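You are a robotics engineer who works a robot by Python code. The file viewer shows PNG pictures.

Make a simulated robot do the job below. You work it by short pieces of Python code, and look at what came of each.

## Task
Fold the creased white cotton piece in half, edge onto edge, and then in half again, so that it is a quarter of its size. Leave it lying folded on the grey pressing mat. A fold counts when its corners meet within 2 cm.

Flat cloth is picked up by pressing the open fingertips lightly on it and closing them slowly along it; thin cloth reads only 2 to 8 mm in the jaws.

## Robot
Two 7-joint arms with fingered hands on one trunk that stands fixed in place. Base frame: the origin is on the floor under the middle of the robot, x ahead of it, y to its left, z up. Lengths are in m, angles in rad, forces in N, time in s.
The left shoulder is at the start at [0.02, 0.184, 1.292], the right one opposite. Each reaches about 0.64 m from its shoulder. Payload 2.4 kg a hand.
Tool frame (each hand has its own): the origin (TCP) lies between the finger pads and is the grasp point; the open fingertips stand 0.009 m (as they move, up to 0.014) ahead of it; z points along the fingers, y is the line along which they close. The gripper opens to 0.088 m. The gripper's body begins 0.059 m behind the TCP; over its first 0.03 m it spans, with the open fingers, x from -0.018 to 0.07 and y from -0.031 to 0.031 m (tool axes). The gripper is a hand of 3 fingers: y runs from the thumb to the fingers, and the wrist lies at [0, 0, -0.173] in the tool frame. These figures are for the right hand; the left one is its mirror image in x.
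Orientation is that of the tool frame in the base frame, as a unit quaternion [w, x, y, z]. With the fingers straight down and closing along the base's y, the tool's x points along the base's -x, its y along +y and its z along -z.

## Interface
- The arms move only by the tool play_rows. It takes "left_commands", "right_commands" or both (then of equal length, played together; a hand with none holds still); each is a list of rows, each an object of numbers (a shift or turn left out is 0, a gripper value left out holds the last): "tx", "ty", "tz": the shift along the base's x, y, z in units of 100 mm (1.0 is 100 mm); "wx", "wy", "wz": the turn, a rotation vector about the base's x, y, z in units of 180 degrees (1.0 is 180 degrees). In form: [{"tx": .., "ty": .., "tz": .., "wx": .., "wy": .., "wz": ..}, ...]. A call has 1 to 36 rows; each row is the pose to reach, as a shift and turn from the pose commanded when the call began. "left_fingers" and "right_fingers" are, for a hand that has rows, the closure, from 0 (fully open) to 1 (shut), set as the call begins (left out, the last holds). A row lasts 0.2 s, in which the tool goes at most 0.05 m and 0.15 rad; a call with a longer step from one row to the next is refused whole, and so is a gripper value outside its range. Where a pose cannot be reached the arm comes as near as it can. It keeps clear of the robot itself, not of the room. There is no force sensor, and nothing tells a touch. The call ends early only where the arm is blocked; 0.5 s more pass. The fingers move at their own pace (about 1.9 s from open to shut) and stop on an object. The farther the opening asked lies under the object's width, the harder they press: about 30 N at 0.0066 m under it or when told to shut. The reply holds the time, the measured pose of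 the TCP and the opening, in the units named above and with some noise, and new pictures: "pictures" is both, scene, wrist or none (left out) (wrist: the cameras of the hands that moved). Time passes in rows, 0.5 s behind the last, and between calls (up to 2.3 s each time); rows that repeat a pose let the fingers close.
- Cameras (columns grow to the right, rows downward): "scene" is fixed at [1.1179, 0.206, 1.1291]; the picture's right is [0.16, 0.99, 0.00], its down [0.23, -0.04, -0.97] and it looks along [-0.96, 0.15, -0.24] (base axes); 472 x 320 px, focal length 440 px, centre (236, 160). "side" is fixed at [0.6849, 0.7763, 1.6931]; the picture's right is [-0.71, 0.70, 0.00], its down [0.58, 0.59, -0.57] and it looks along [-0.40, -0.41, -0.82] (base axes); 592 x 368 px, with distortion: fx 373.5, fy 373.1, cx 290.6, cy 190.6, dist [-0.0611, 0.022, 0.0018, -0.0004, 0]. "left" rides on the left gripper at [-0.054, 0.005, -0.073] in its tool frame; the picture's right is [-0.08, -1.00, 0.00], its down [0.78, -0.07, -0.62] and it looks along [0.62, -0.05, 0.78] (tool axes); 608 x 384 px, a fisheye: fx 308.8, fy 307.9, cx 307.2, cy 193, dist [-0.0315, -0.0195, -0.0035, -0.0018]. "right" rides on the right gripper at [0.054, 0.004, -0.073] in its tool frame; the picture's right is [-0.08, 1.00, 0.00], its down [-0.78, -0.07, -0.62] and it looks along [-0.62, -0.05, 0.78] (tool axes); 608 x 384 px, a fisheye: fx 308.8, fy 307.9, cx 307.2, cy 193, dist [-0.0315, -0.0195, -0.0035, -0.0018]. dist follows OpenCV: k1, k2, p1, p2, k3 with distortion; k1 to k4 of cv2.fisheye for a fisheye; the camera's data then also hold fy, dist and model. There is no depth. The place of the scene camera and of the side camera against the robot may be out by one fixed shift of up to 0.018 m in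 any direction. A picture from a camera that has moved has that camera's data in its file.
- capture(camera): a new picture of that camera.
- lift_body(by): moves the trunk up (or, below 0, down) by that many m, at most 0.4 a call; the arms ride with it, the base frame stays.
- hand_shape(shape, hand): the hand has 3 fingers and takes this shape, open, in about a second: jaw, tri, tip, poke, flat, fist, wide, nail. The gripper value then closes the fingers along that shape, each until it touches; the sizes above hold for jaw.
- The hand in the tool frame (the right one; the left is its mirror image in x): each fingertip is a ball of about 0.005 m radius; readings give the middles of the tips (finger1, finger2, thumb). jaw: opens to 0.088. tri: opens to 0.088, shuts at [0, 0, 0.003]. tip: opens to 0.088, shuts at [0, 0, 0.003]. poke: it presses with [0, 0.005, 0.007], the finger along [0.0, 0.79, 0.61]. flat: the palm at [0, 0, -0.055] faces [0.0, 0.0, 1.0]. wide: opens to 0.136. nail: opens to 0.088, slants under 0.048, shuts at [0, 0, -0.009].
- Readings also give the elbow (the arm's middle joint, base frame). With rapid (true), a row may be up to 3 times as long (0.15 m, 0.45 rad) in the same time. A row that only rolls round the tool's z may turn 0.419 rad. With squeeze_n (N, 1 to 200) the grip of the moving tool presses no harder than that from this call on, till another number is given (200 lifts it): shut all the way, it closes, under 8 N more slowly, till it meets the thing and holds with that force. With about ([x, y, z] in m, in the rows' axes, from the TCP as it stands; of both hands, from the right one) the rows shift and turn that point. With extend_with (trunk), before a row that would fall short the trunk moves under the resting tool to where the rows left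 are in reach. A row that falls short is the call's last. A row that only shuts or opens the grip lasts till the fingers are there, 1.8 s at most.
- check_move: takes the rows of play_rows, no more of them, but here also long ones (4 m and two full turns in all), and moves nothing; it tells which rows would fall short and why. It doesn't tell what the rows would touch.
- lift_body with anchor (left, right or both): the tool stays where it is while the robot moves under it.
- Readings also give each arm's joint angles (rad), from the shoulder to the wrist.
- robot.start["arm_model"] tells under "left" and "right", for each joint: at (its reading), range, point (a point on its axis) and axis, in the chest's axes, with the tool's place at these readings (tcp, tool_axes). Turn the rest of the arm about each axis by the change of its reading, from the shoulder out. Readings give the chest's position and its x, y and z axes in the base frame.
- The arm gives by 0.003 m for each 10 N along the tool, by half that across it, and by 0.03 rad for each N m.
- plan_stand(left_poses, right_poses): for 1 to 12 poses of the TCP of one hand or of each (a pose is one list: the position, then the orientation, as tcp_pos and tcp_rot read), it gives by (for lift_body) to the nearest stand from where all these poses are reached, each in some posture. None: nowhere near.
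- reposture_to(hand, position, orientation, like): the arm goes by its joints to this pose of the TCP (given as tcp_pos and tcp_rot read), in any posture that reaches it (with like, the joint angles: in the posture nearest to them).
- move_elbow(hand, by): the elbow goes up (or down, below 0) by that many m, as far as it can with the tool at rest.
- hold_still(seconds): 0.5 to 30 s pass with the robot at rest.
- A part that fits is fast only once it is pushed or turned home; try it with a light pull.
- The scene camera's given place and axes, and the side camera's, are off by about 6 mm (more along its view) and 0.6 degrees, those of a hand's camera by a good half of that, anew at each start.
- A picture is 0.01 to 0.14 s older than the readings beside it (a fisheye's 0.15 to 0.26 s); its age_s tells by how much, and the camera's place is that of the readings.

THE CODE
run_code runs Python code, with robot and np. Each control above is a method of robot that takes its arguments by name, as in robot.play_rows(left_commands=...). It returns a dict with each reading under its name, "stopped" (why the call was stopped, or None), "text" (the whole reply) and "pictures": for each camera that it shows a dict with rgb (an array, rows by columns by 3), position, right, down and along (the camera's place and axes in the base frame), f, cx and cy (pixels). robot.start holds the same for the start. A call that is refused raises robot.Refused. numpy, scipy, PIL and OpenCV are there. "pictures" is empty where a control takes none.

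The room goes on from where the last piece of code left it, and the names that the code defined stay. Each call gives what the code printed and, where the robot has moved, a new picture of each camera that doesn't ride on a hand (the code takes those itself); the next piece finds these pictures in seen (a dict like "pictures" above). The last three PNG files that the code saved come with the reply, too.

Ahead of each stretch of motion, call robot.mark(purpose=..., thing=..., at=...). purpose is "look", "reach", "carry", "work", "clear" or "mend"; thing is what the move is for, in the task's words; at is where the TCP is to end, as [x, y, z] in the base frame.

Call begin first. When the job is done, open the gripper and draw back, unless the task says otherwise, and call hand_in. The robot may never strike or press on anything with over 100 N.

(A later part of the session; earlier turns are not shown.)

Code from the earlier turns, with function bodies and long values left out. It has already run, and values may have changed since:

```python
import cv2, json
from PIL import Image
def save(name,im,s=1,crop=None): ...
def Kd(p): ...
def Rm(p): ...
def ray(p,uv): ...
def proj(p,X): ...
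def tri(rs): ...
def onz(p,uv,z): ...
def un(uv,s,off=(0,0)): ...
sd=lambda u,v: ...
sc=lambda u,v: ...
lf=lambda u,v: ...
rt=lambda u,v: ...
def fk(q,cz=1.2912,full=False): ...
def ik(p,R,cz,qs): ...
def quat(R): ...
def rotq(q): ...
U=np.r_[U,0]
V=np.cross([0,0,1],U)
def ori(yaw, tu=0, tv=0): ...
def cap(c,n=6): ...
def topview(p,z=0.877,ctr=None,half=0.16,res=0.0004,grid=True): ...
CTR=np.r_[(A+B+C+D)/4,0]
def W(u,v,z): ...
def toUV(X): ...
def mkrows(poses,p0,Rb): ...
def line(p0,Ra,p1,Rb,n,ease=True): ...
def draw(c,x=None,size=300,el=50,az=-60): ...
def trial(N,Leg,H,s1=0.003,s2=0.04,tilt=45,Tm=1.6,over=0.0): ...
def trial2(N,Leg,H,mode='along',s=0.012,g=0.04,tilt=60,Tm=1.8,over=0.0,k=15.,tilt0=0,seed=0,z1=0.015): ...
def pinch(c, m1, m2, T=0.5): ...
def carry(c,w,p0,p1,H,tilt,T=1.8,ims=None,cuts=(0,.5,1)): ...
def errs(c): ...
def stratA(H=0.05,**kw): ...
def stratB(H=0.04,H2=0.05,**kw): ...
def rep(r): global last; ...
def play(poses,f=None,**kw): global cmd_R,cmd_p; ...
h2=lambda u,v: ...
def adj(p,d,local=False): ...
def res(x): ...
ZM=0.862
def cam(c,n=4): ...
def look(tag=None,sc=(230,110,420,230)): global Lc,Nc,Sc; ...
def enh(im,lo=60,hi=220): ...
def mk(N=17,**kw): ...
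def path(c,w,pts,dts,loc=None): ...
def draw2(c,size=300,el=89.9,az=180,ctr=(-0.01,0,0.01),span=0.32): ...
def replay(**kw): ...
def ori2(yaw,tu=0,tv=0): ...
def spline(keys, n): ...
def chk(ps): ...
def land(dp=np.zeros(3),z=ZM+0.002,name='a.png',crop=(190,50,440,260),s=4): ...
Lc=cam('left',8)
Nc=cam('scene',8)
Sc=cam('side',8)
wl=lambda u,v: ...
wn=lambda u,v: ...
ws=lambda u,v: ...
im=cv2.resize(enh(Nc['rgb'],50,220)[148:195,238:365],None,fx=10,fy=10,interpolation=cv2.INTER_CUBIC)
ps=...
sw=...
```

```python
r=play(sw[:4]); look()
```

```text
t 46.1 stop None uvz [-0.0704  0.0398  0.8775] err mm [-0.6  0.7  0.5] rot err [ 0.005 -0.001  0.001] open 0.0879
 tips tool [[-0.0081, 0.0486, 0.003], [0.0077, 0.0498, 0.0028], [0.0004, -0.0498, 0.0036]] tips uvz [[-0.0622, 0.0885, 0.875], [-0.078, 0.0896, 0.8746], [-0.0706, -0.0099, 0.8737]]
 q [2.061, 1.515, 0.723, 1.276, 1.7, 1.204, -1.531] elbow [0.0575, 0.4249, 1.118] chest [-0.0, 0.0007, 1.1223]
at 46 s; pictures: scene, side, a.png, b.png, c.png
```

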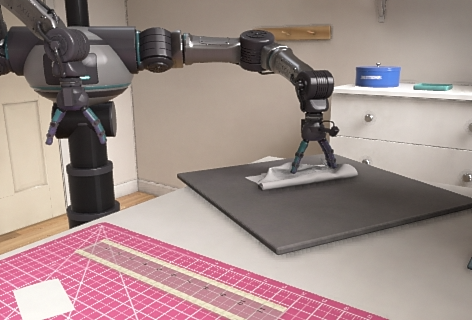

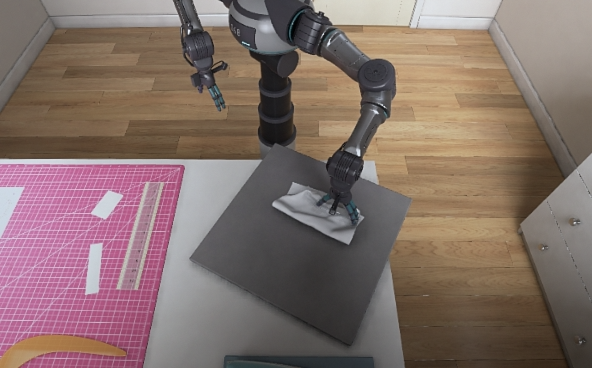

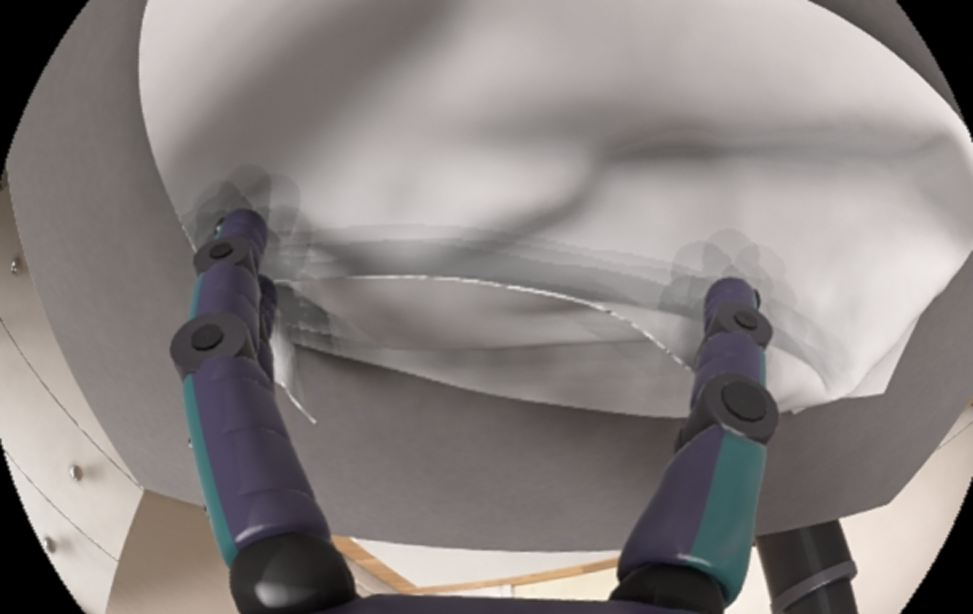

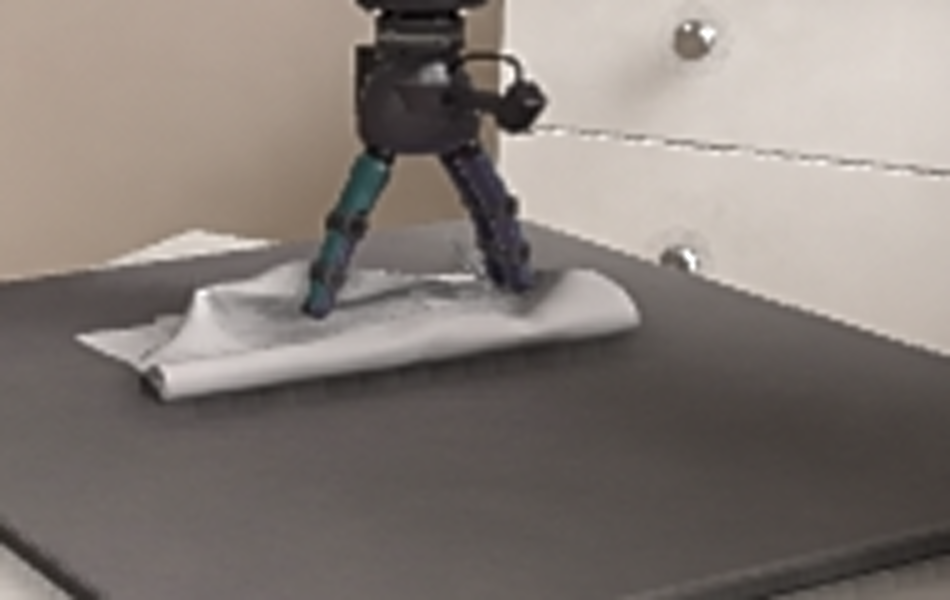

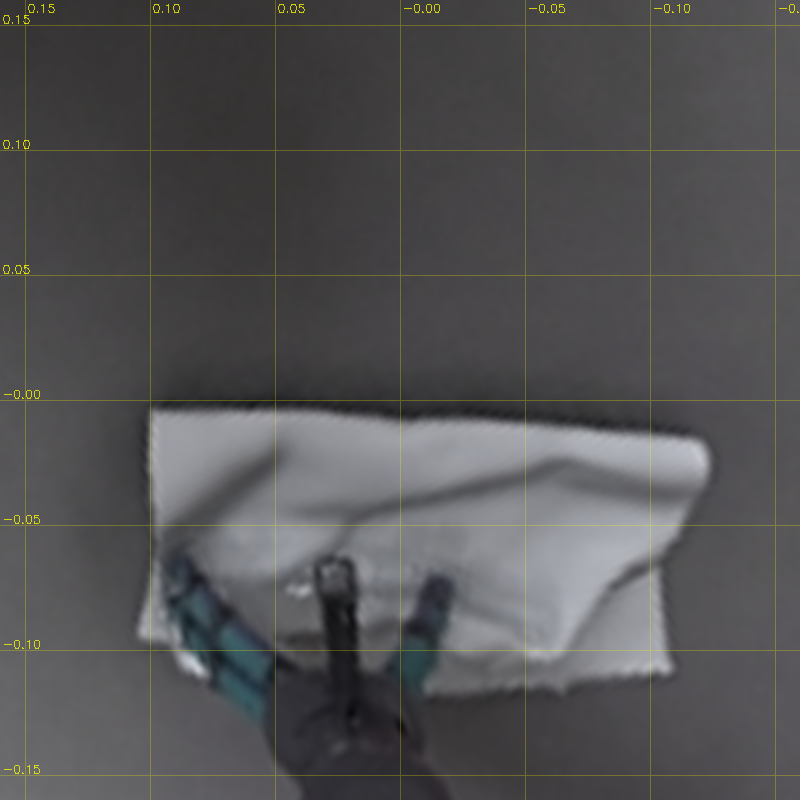

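```python
Lc=cam('left',8);Nc=cam('scene',8);Sc=cam('side',8)
save('a.png',enh(Lc['rgb'],40,220),5,(100,110,300,290)); save('b.png',enh(Nc['rgb'],50,220),10,(238,148,365,195)); save('c.png',enh(Sc['rgb'],40,200),14,(312,185,377,250))
```

```text
at 46 s; pictures: a.png, b.png, c.png
```

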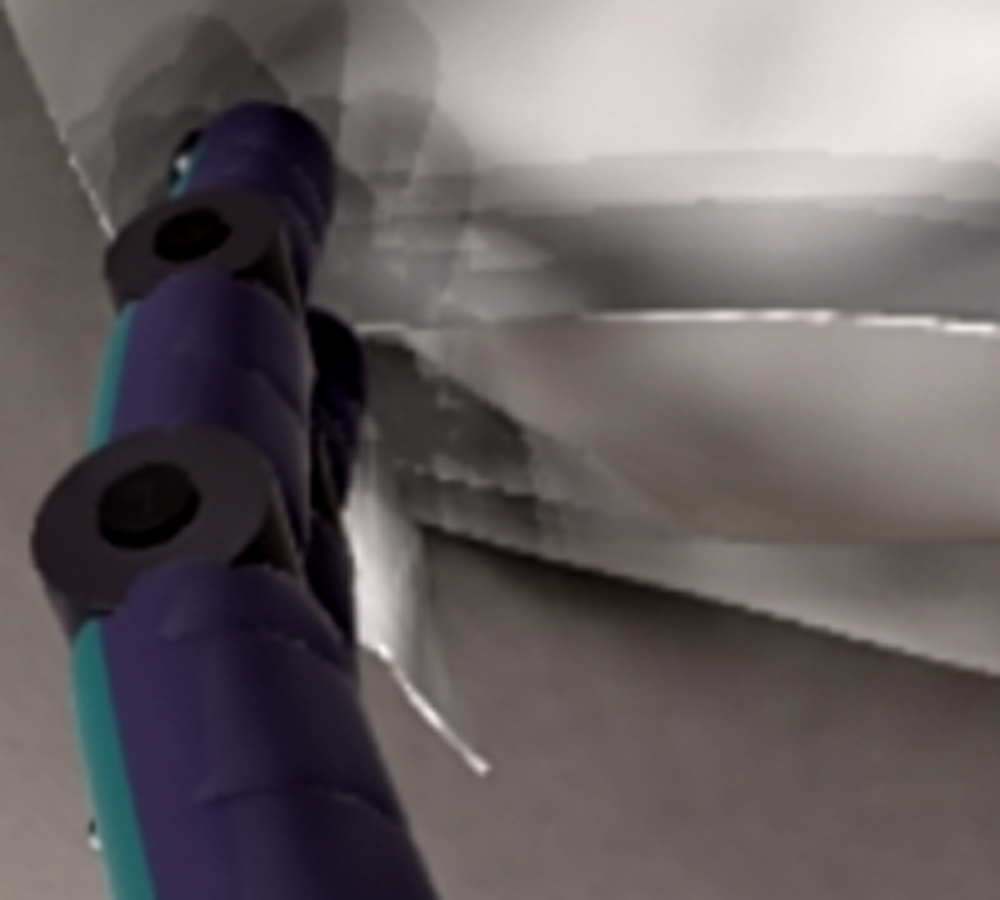

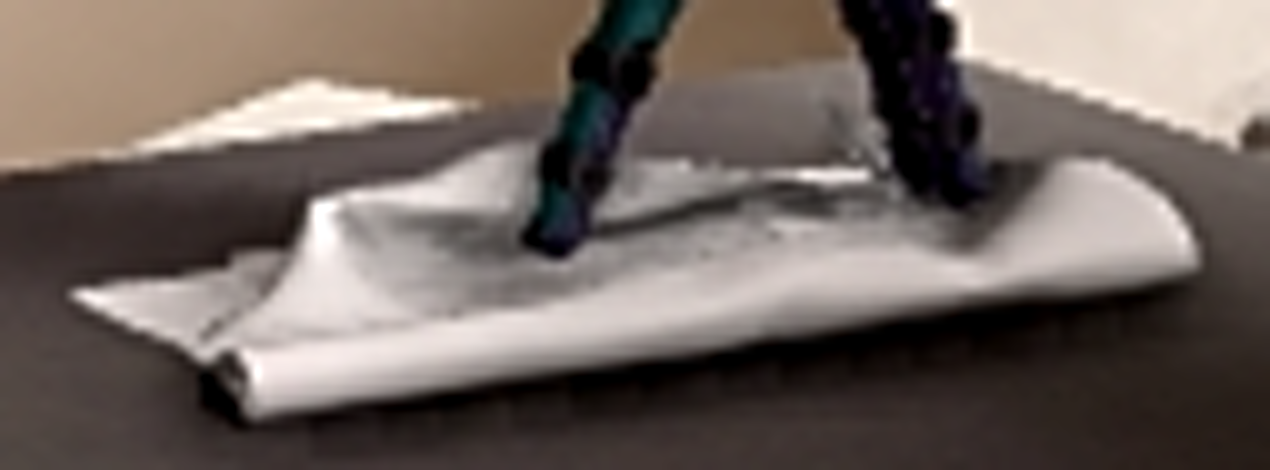

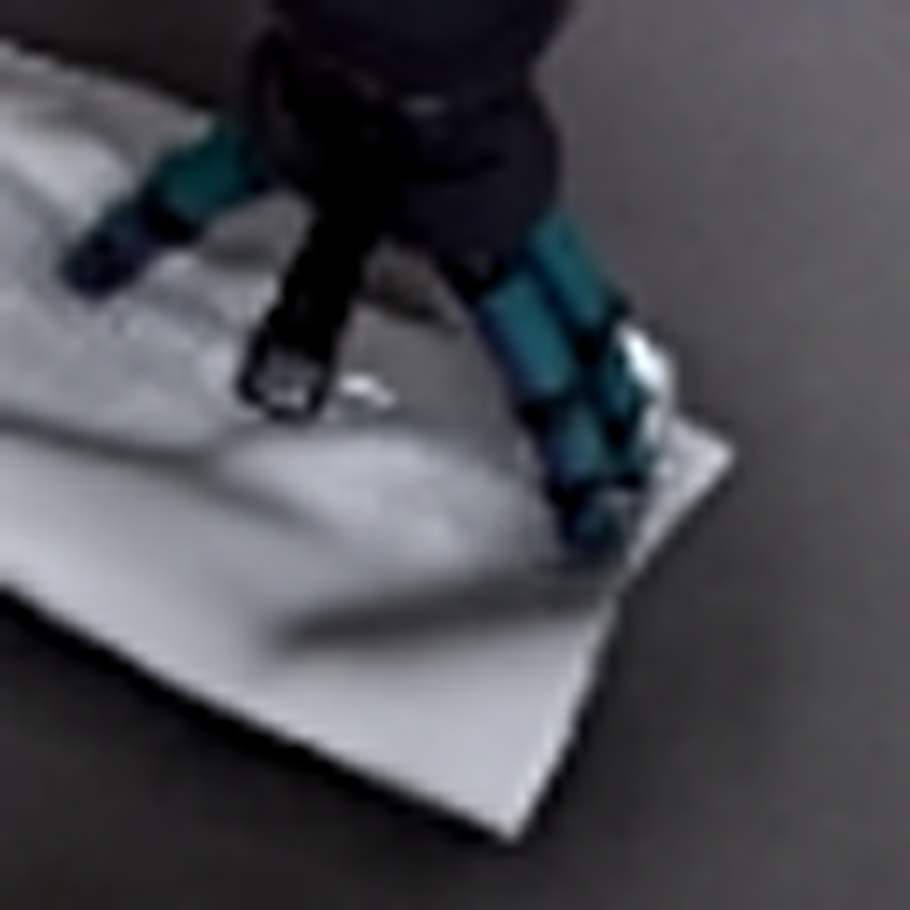

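```python
ps=[(W(-0.08,0.041,0.881),ori2(0,4)),(W(-0.094,0.042,0.883),ori2(0,7)),(W(-0.108,0.043,0.882),ori2(0,10)),(W(-0.122,0.044,0.881),ori2(0,13)),(W(-0.136,0.044,0.884),ori2(0,16)),(W(-0.145,0.04,0.90),ori2(0,19)),(W(-0.138,0.025,0.922),ori2(0,22)),(W(-0.122,0.005,0.94),ori2(0,24))]
if chk(ps): r=play(ps); look()
```

```text
every row is in reach
left fingertips at the last pose, as now bent (base frame): [[0.211, 0.507, 0.94], [0.197, 0.503, 0.934], [0.234, 0.41, 0.938]]
t 48.4 stop None uvz [-0.1216  0.0036  0.9391] err mm [ 0.8 -1.3 -0.9] rot err [ 0.002 -0.001  0.002] open 0.0879
 tips tool [[-0.0081, 0.0486, 0.003], [0.0077, 0.0498, 0.0028], [0.0004, -0.0498, 0.0036]] tips uvz [[-0.1131, 0.0522, 0.9397], [-0.1276, 0.0533, 0.9335], [-0.1204, -0.0462, 0.9356]]
 q [2.114, 2.124, 1.185, 2.051, 1.251, 1.367, -1.299] elbow [-0.0638, 0.4011, 1.0573] chest [0.0005, 0.0007, 1.1223]
at 48 s; pictures: scene, side, a.png, b.png, c.png
```

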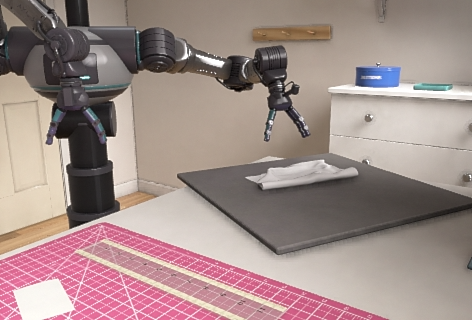

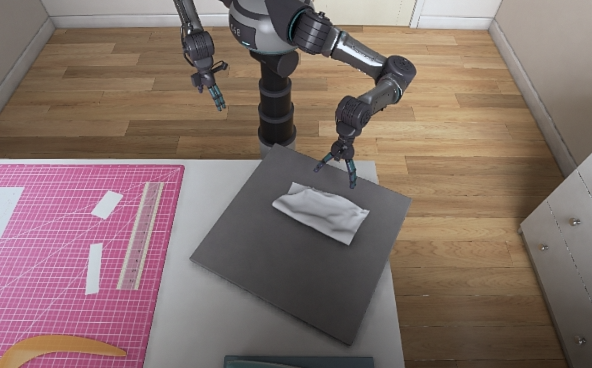

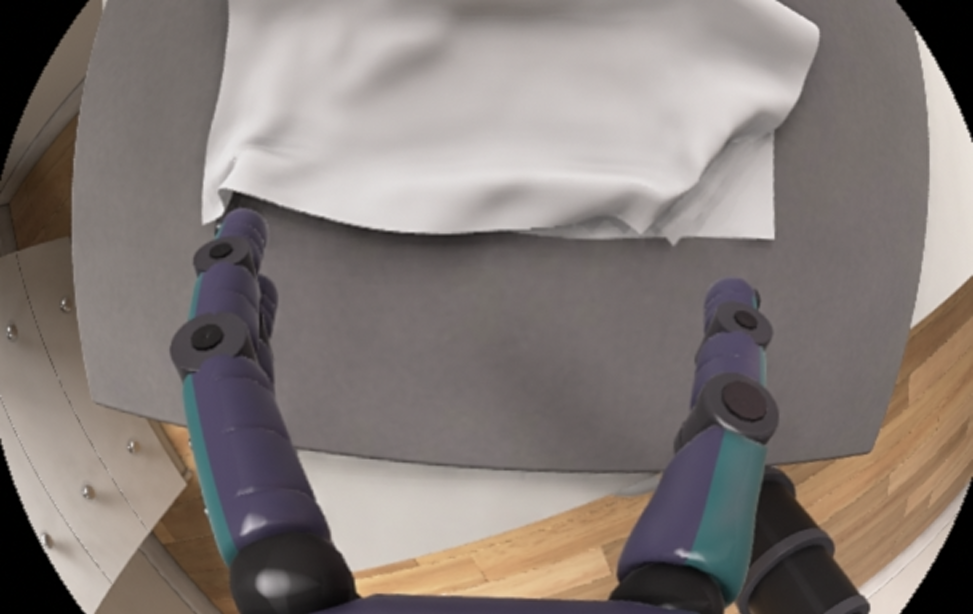

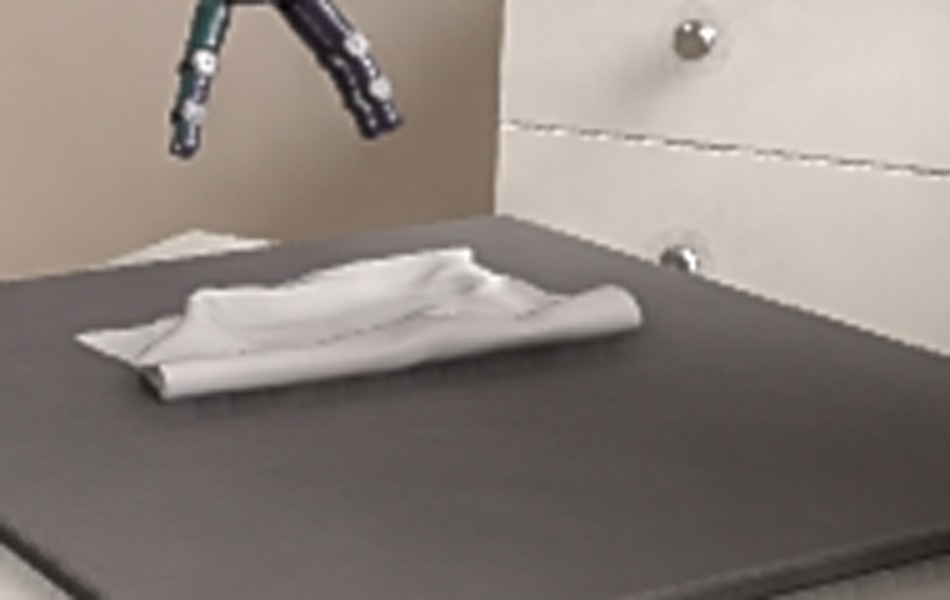

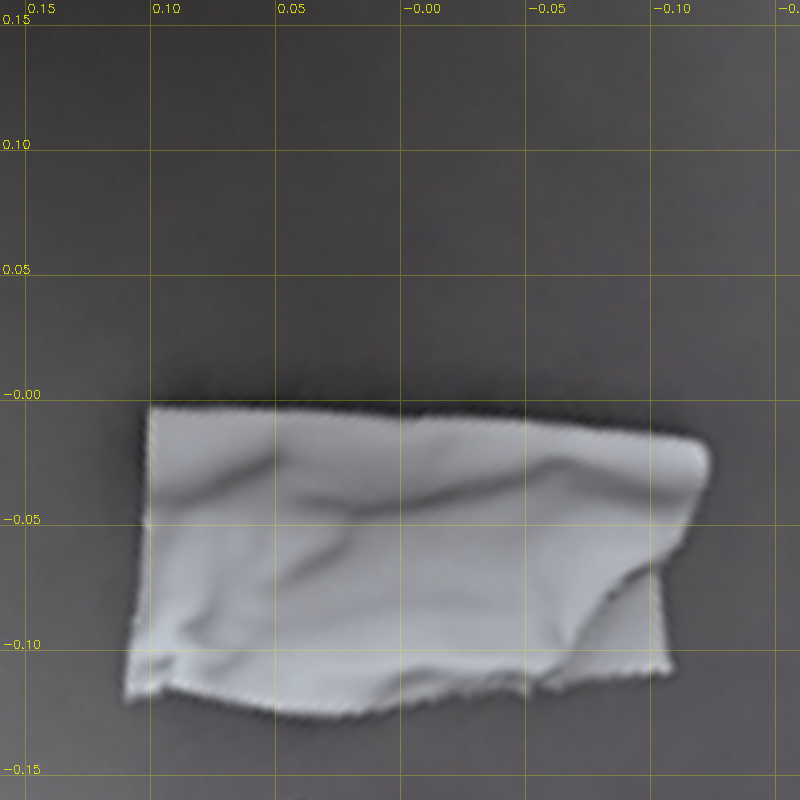

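```python
Lc=cam('left',8);Nc=cam('scene',8);Sc=cam('side',8)
save('a.png',np.hstack([enh(Lc['rgb'],70,240)[40:170,115:235],enh(Lc['rgb'],70,240)[40:170,350:520]]),5); save('b.png',enh(Nc['rgb'],50,220),10,(238,148,365,195)); save('c.png',enh(Sc['rgb'],50,200),10,(265,172,375,252))
for n,uv in {'C':(202,224),'D':(675,245),'A':(775,240),'kink':(641,232)}.items(): print(n,toUV(onz(Lc,un(uv,1.6),ZM+0.002)),toUV(onz(Lc,un(uv,1.6),ZM+0.012)))
```

```text
C [-0.1202  0.1115  0.864 ] [-0.1191  0.1054  0.874 ]
D [-0.1166 -0.0632  0.864 ] [-0.1158 -0.0587  0.874 ]
A [-0.109  -0.1082  0.864 ] [-0.1087 -0.101   0.874 ]
kink [-0.1135 -0.0493  0.864 ] [-0.1128 -0.0457  0.874 ]
at 48 s; pictures: a.png, b.png, c.png
```

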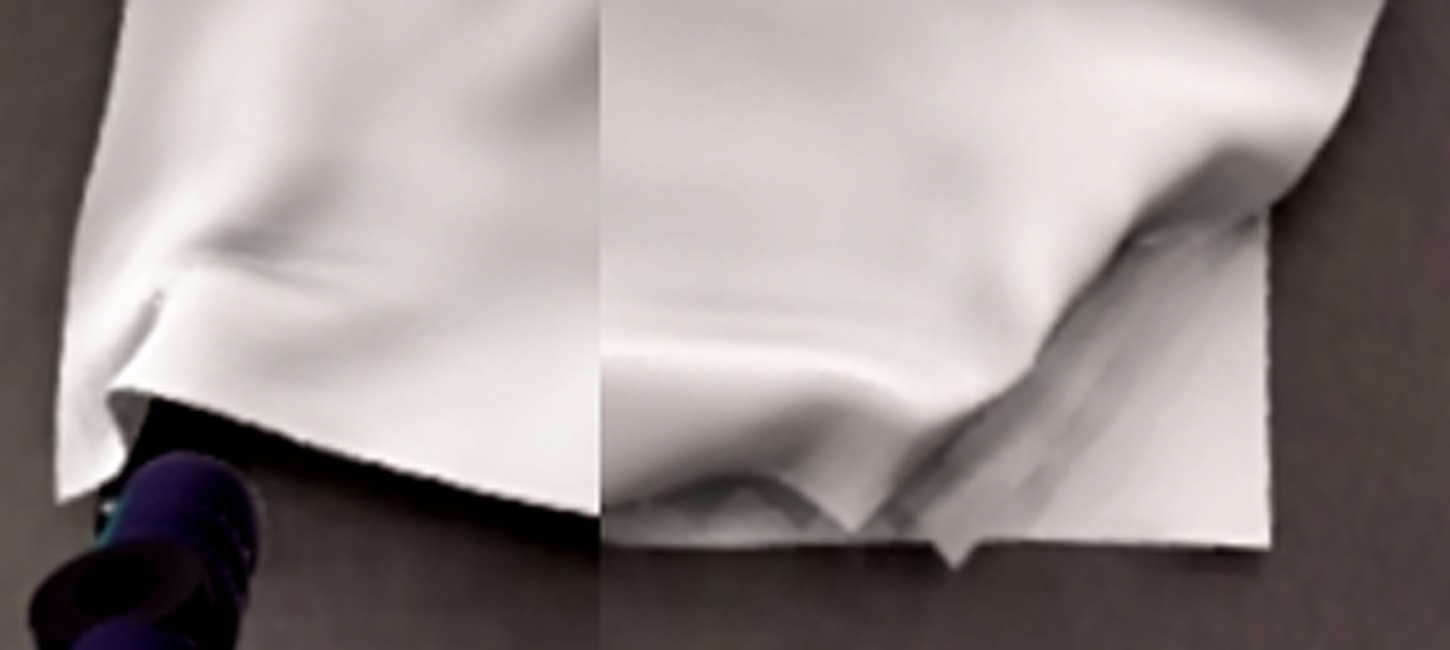

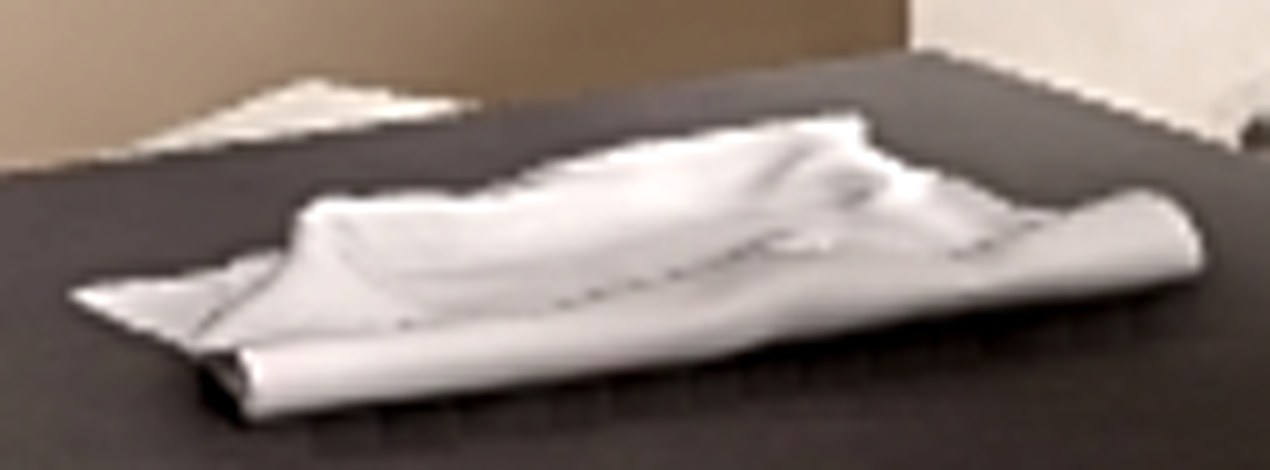

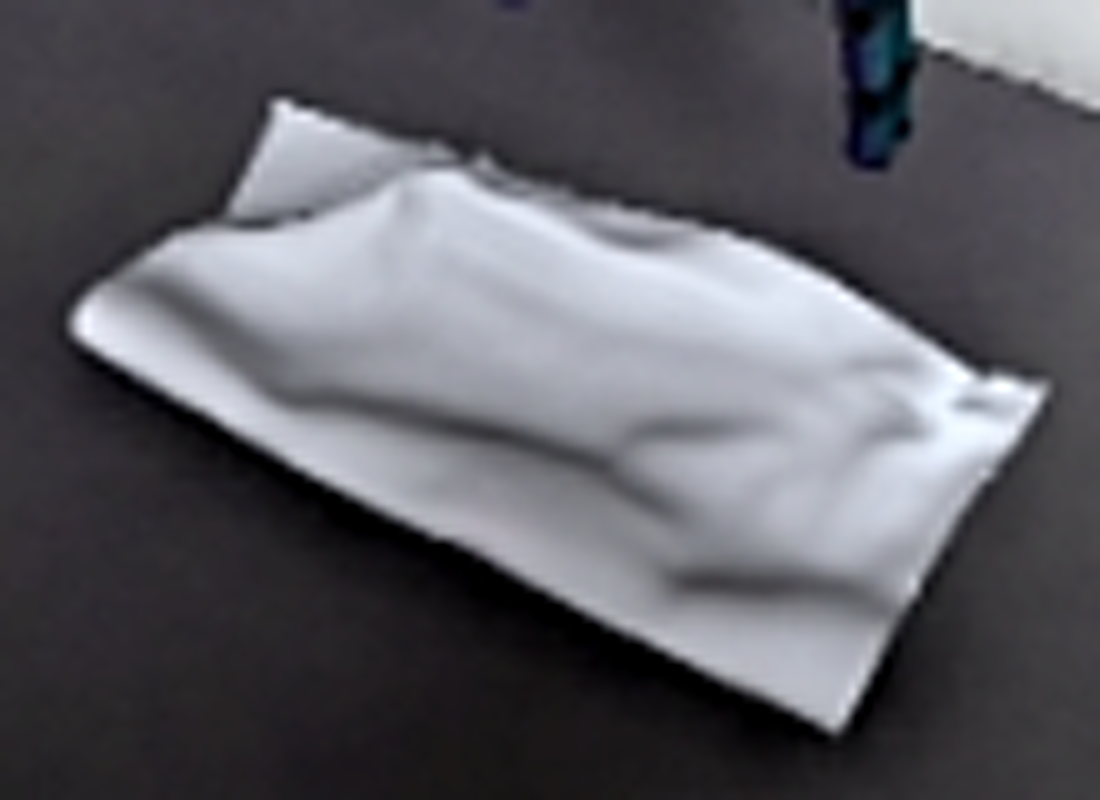

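```python
Rs=ori2(-3,0)
ps=spline([(W(-0.075,0.006,0.925),ori2(-2,11)),(W(-0.048,0.008,0.895),ori2(-3,2)),(W(-0.045,0.008,0.880),Rs)],8)+[(W(-0.044,0.008,0.8745),Rs),(W(-0.04,0.0078,0.874),Rs),(W(-0.034,0.0075,0.874),Rs)]
if chk(ps):
    robot.mark(purpose='mend',thing='white cotton piece',at=[float(x) for x in W(-0.022,0.007,0.874)])
    r=play(ps); look()
```

```text
every row is in reach
left fingertips at the last pose, as now bent (base frame): [[0.296, 0.536, 0.87], [0.28, 0.533, 0.871], [0.314, 0.438, 0.871]]
t 51.0 stop None uvz [-0.0345  0.0084  0.8734] err mm [-0.7  0.7 -0.6] rot err [0.002 0.    0.001] open 0.0879
 tips tool [[-0.0081, 0.0486, 0.003], [0.0077, 0.0498, 0.0028], [0.0004, -0.0498, 0.0036]] tips uvz [[-0.0239, 0.0565, 0.8705], [-0.0396, 0.0585, 0.8707], [-0.0374, -0.0413, 0.8697]]
 q [1.827, 1.279, 0.824, 1.107, 1.878, 1.162, -1.576] elbow [0.1089, 0.4052, 1.1275] chest [0.0009, -0.0004, 1.1212]
at 51 s; pictures: scene, side, a.png, b.png, c.png
```

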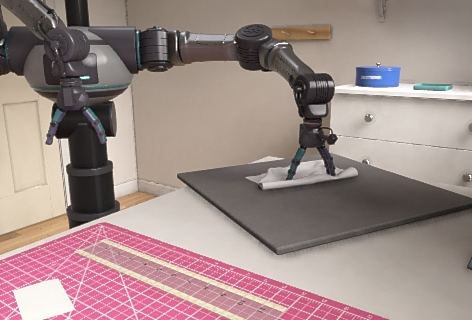

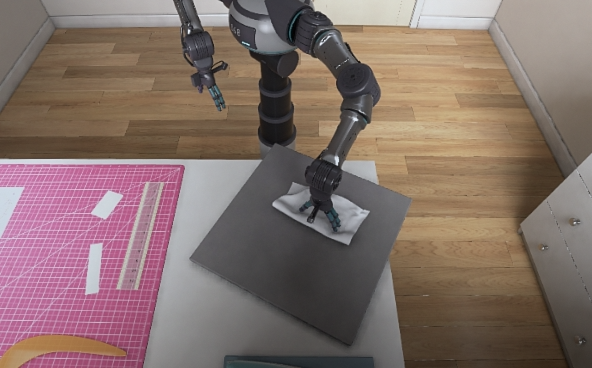

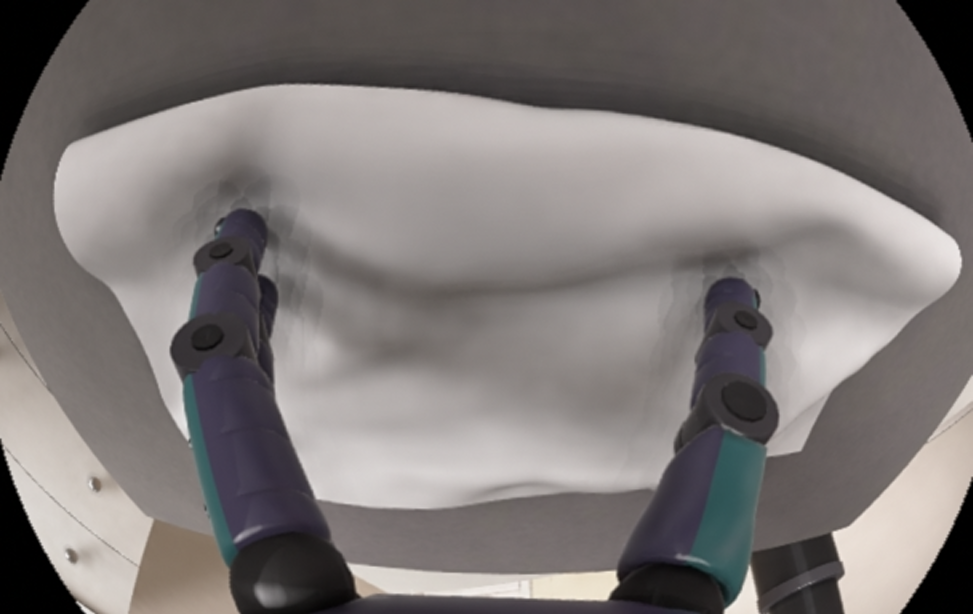

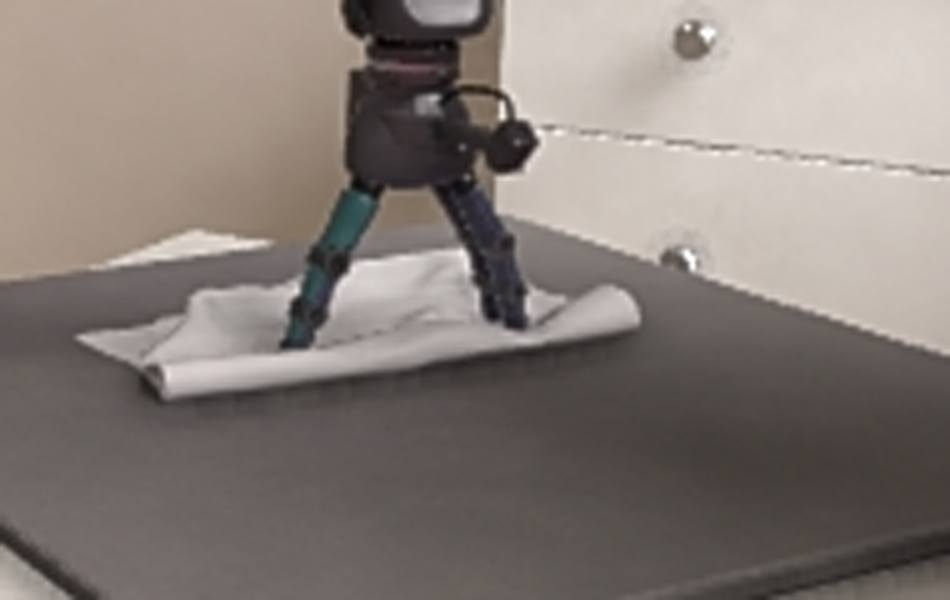

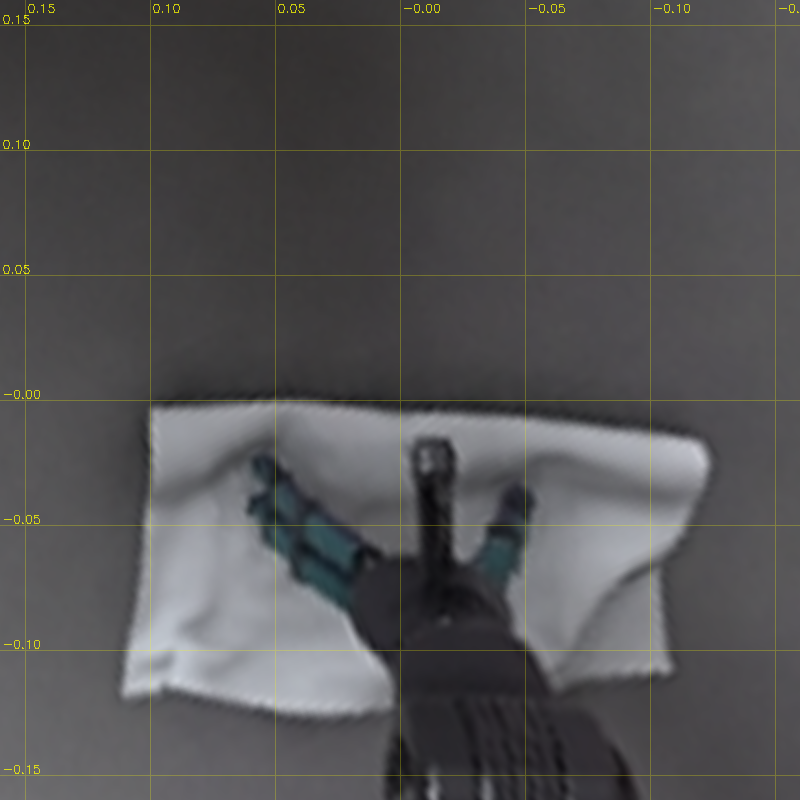

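```python
def tv(p,z=ZM+0.002,ctr=(-0.05,0),hu=0.1,hv=0.15,res=0.0003):
    nu,nv=int(2*hu/res),int(2*hv/res); a=ctr[0]+hu-(np.arange(nu)+0.5)*res; b=ctr[1]+hv-(np.arange(nv)+0.5)*res
    uu,vv=np.meshgrid(a,b,indexing='ij'); X=CTR+uu[...,None]*U+vv[...,None]*V+[0,0,z]
    uv=proj(p,X.reshape(-1,3)).reshape(nu,nv,2).astype(np.float32)
    im=cv2.remap(np.ascontiguousarray(p['rgb']),uv[...,0],uv[...,1],cv2.INTER_CUBIC); ov=im.copy()
    for g in np.arange(-0.3,0.301,0.02):
        k=int(round((ctr[1]+hv-g)/res)); j=int(round((ctr[0]+hu-g)/res))
        if 0<=k<nv: cv2.line(ov,(k,0),(k,nu),(255,255,0),1); cv2.putText(im,'%d'%round(g*1000),(k+2,12),0,0.4,(255,255,0),1)
        if 0<=j<nu: cv2.line(ov,(0,j),(nv,j),(255,255,0),1); cv2.putText(im,'%d'%round(g*1000),(2,j-2),0,0.4,(255,255,0),1)
    return cv2.addWeighted(im,0.85,ov,0.15,0)
def look(sc=(230,125,380,205)):
    global Lc,Nc,Sc
    cap('left',2)
    Lc=cam('left',3); Nc=cam('scene',4); Sc=cam('side',6)
    save('a.png',Lc['rgb'],1.6); save('b.png',Nc['rgb'],6,sc); save('c.png',tv(Sc))
r=play([(W(-0.033,0.0075,0.8727),Rs),(W(-0.0295,0.0073,0.8727),Rs),(W(-0.026,0.007,0.8727),Rs)]); look()
```

```text
t 52.0 stop None uvz [-0.0267  0.0073  0.8726] err mm [-0.8  0.  -0.1] rot err [0.002 0.    0.001] open 0.0879
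 tips tool [[-0.0081, 0.0486, 0.003], [0.0077, 0.0498, 0.0028], [0.0004, -0.0498, 0.0036]] tips uvz [[-0.0161, 0.0554, 0.8697], [-0.0319, 0.0574, 0.8699], [-0.0297, -0.0424, 0.8689]]
 q [1.789, 1.236, 0.833, 1.037, 1.923, 1.161, -1.613] elbow [0.1171, 0.4037, 1.1256] chest [0.0009, -0.0004, 1.1212]
at 52 s; pictures: scene, side, a.png, b.png, c.png
```

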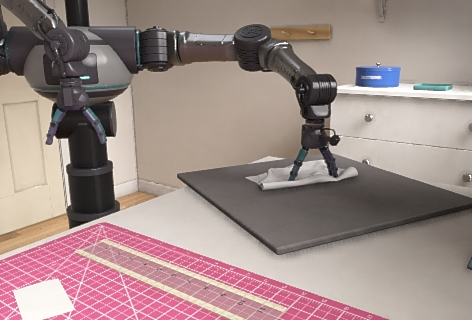

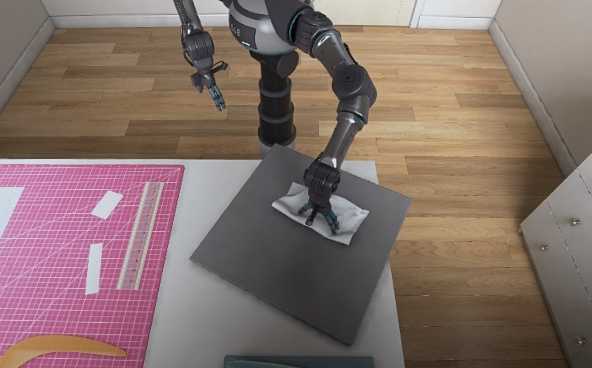

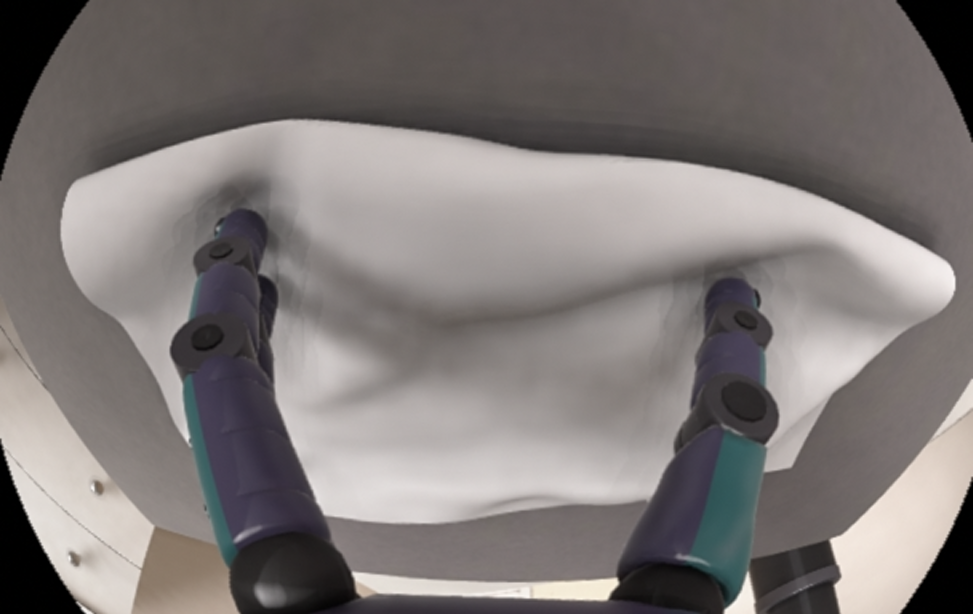

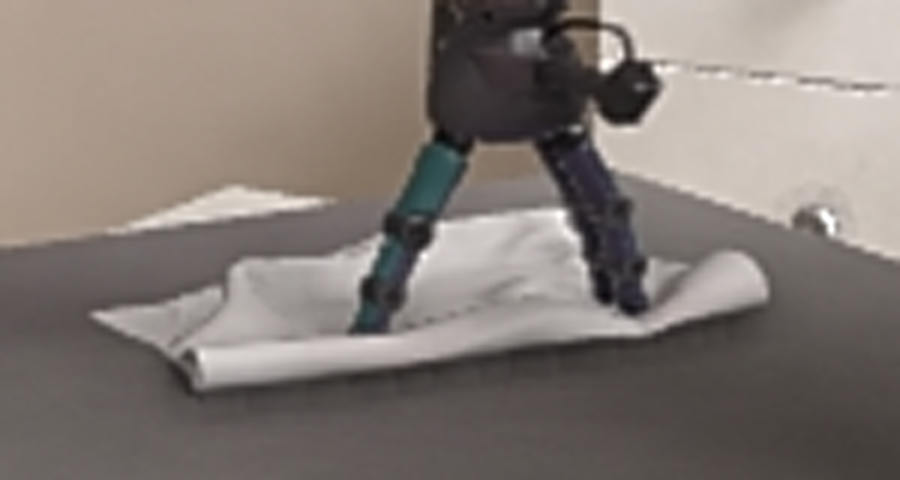

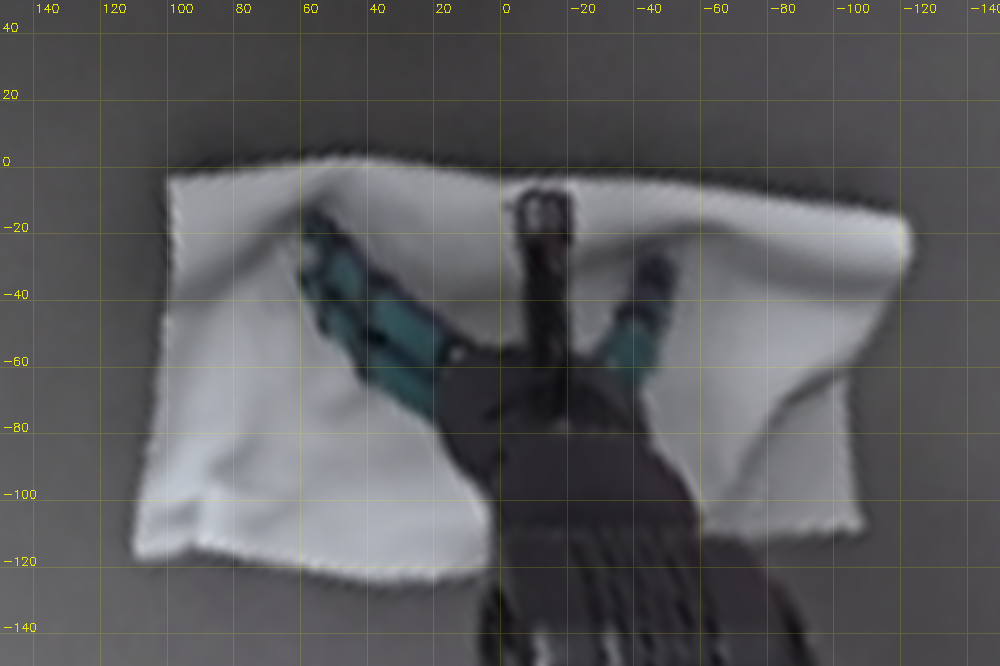

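```python
Rs=ori2(-3,0,-0.6)
r=play([(W(-0.026,0.007,0.8712),Rs),(W(-0.0225,0.0068,0.8712),Rs),(W(-0.019,0.0066,0.8712),Rs)]); look()
```

```text
t 53.1 stop None uvz [-0.02    0.0061  0.8701] err mm [-0.8 -0.7 -1.1] rot err [0.004 0.006 0.003] open 0.0879
 tips tool [[-0.0079, 0.0501, 0.003], [0.0077, 0.0498, 0.0028], [0.0004, -0.0498, 0.0036]] tips uvz [[-0.0096, 0.0558, 0.8668], [-0.0252, 0.0562, 0.8671], [-0.0228, -0.0436, 0.8668]]
 q [1.742, 1.187, 0.848, 0.953, 1.979, 1.166, -1.655] elbow [0.1284, 0.3983, 1.1232] chest [0.0008, -0.0004, 1.1212]
at 53 s; pictures: scene, side, a.png, b.png, c.png
```

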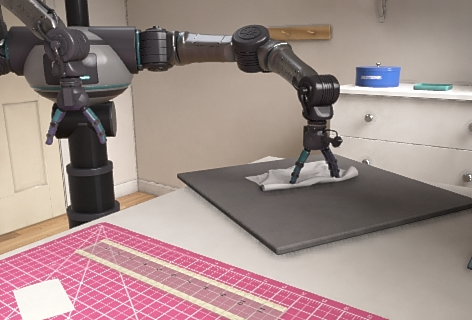

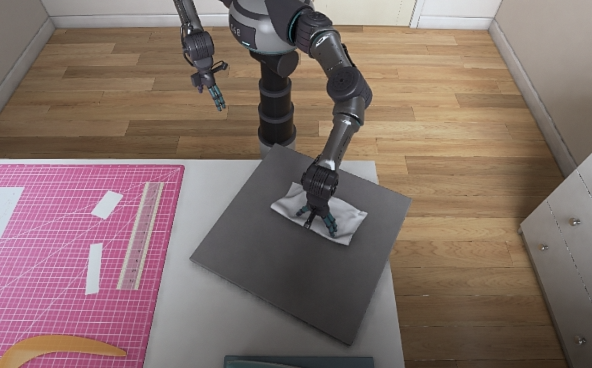

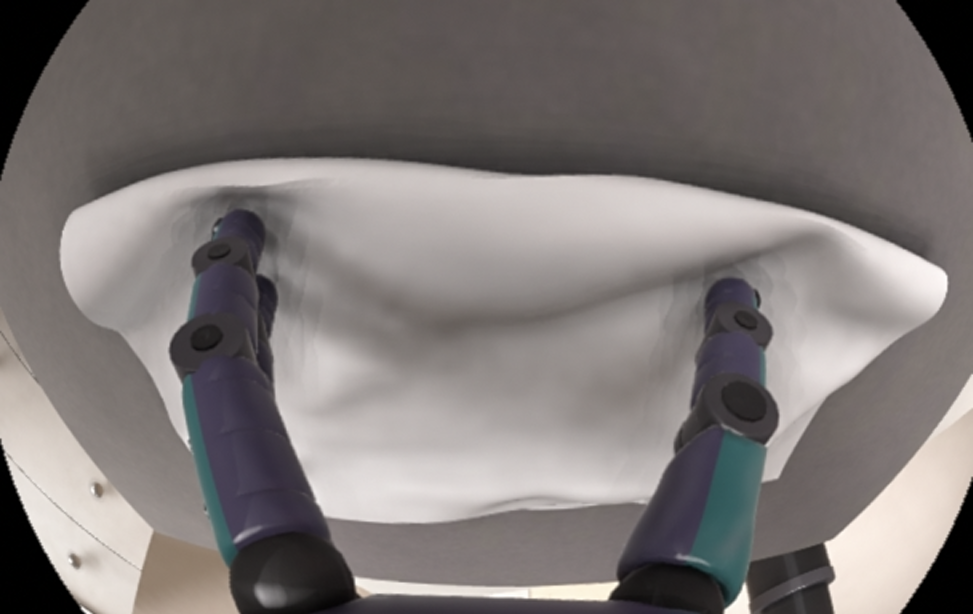

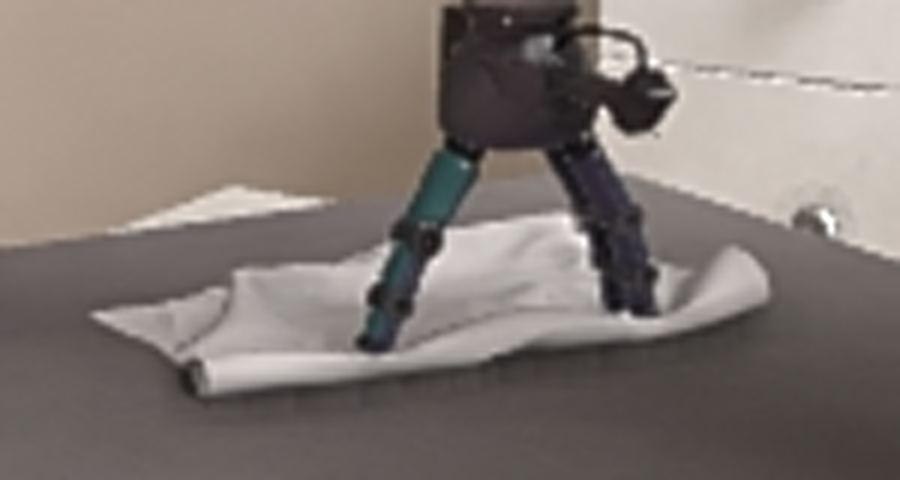

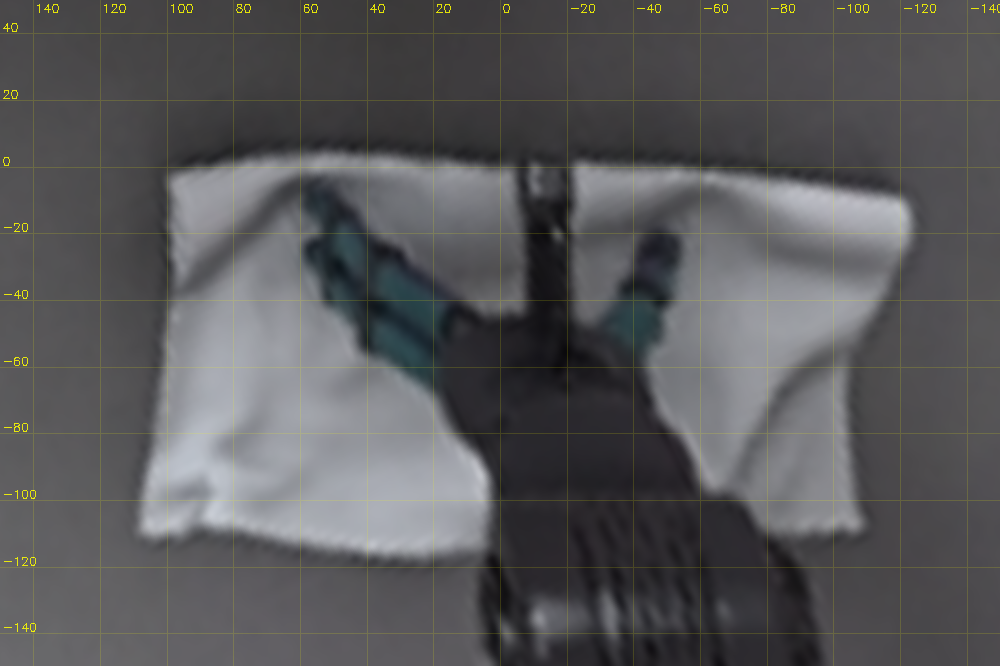

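```python
r=play([(W(-0.015,0.0066,0.8714),Rs),(W(-0.011,0.0066,0.8714),Rs),(W(-0.007,0.0066,0.8714),Rs)]); look()
```

```text
t 54.0 stop None uvz [-0.006   0.0066  0.8717] err mm [0.9 0.3 0.3] rot err [0.004 0.006 0.001] open 0.0878
 tips tool [[-0.0086, 0.0493, 0.0032], [0.0077, 0.0498, 0.0028], [0.0004, -0.0498, 0.0036]] tips uvz [[0.0051, 0.0554, 0.8682], [-0.0112, 0.0567, 0.8687], [-0.009, -0.0431, 0.8684]]
 q [1.669, 1.108, 0.876, 0.805, 2.056, 1.185, -1.73] elbow [0.1459, 0.3904, 1.1202] chest [0.0009, -0.0005, 1.1212]
at 54 s; pictures: scene, side, a.png, b.png, c.png
```

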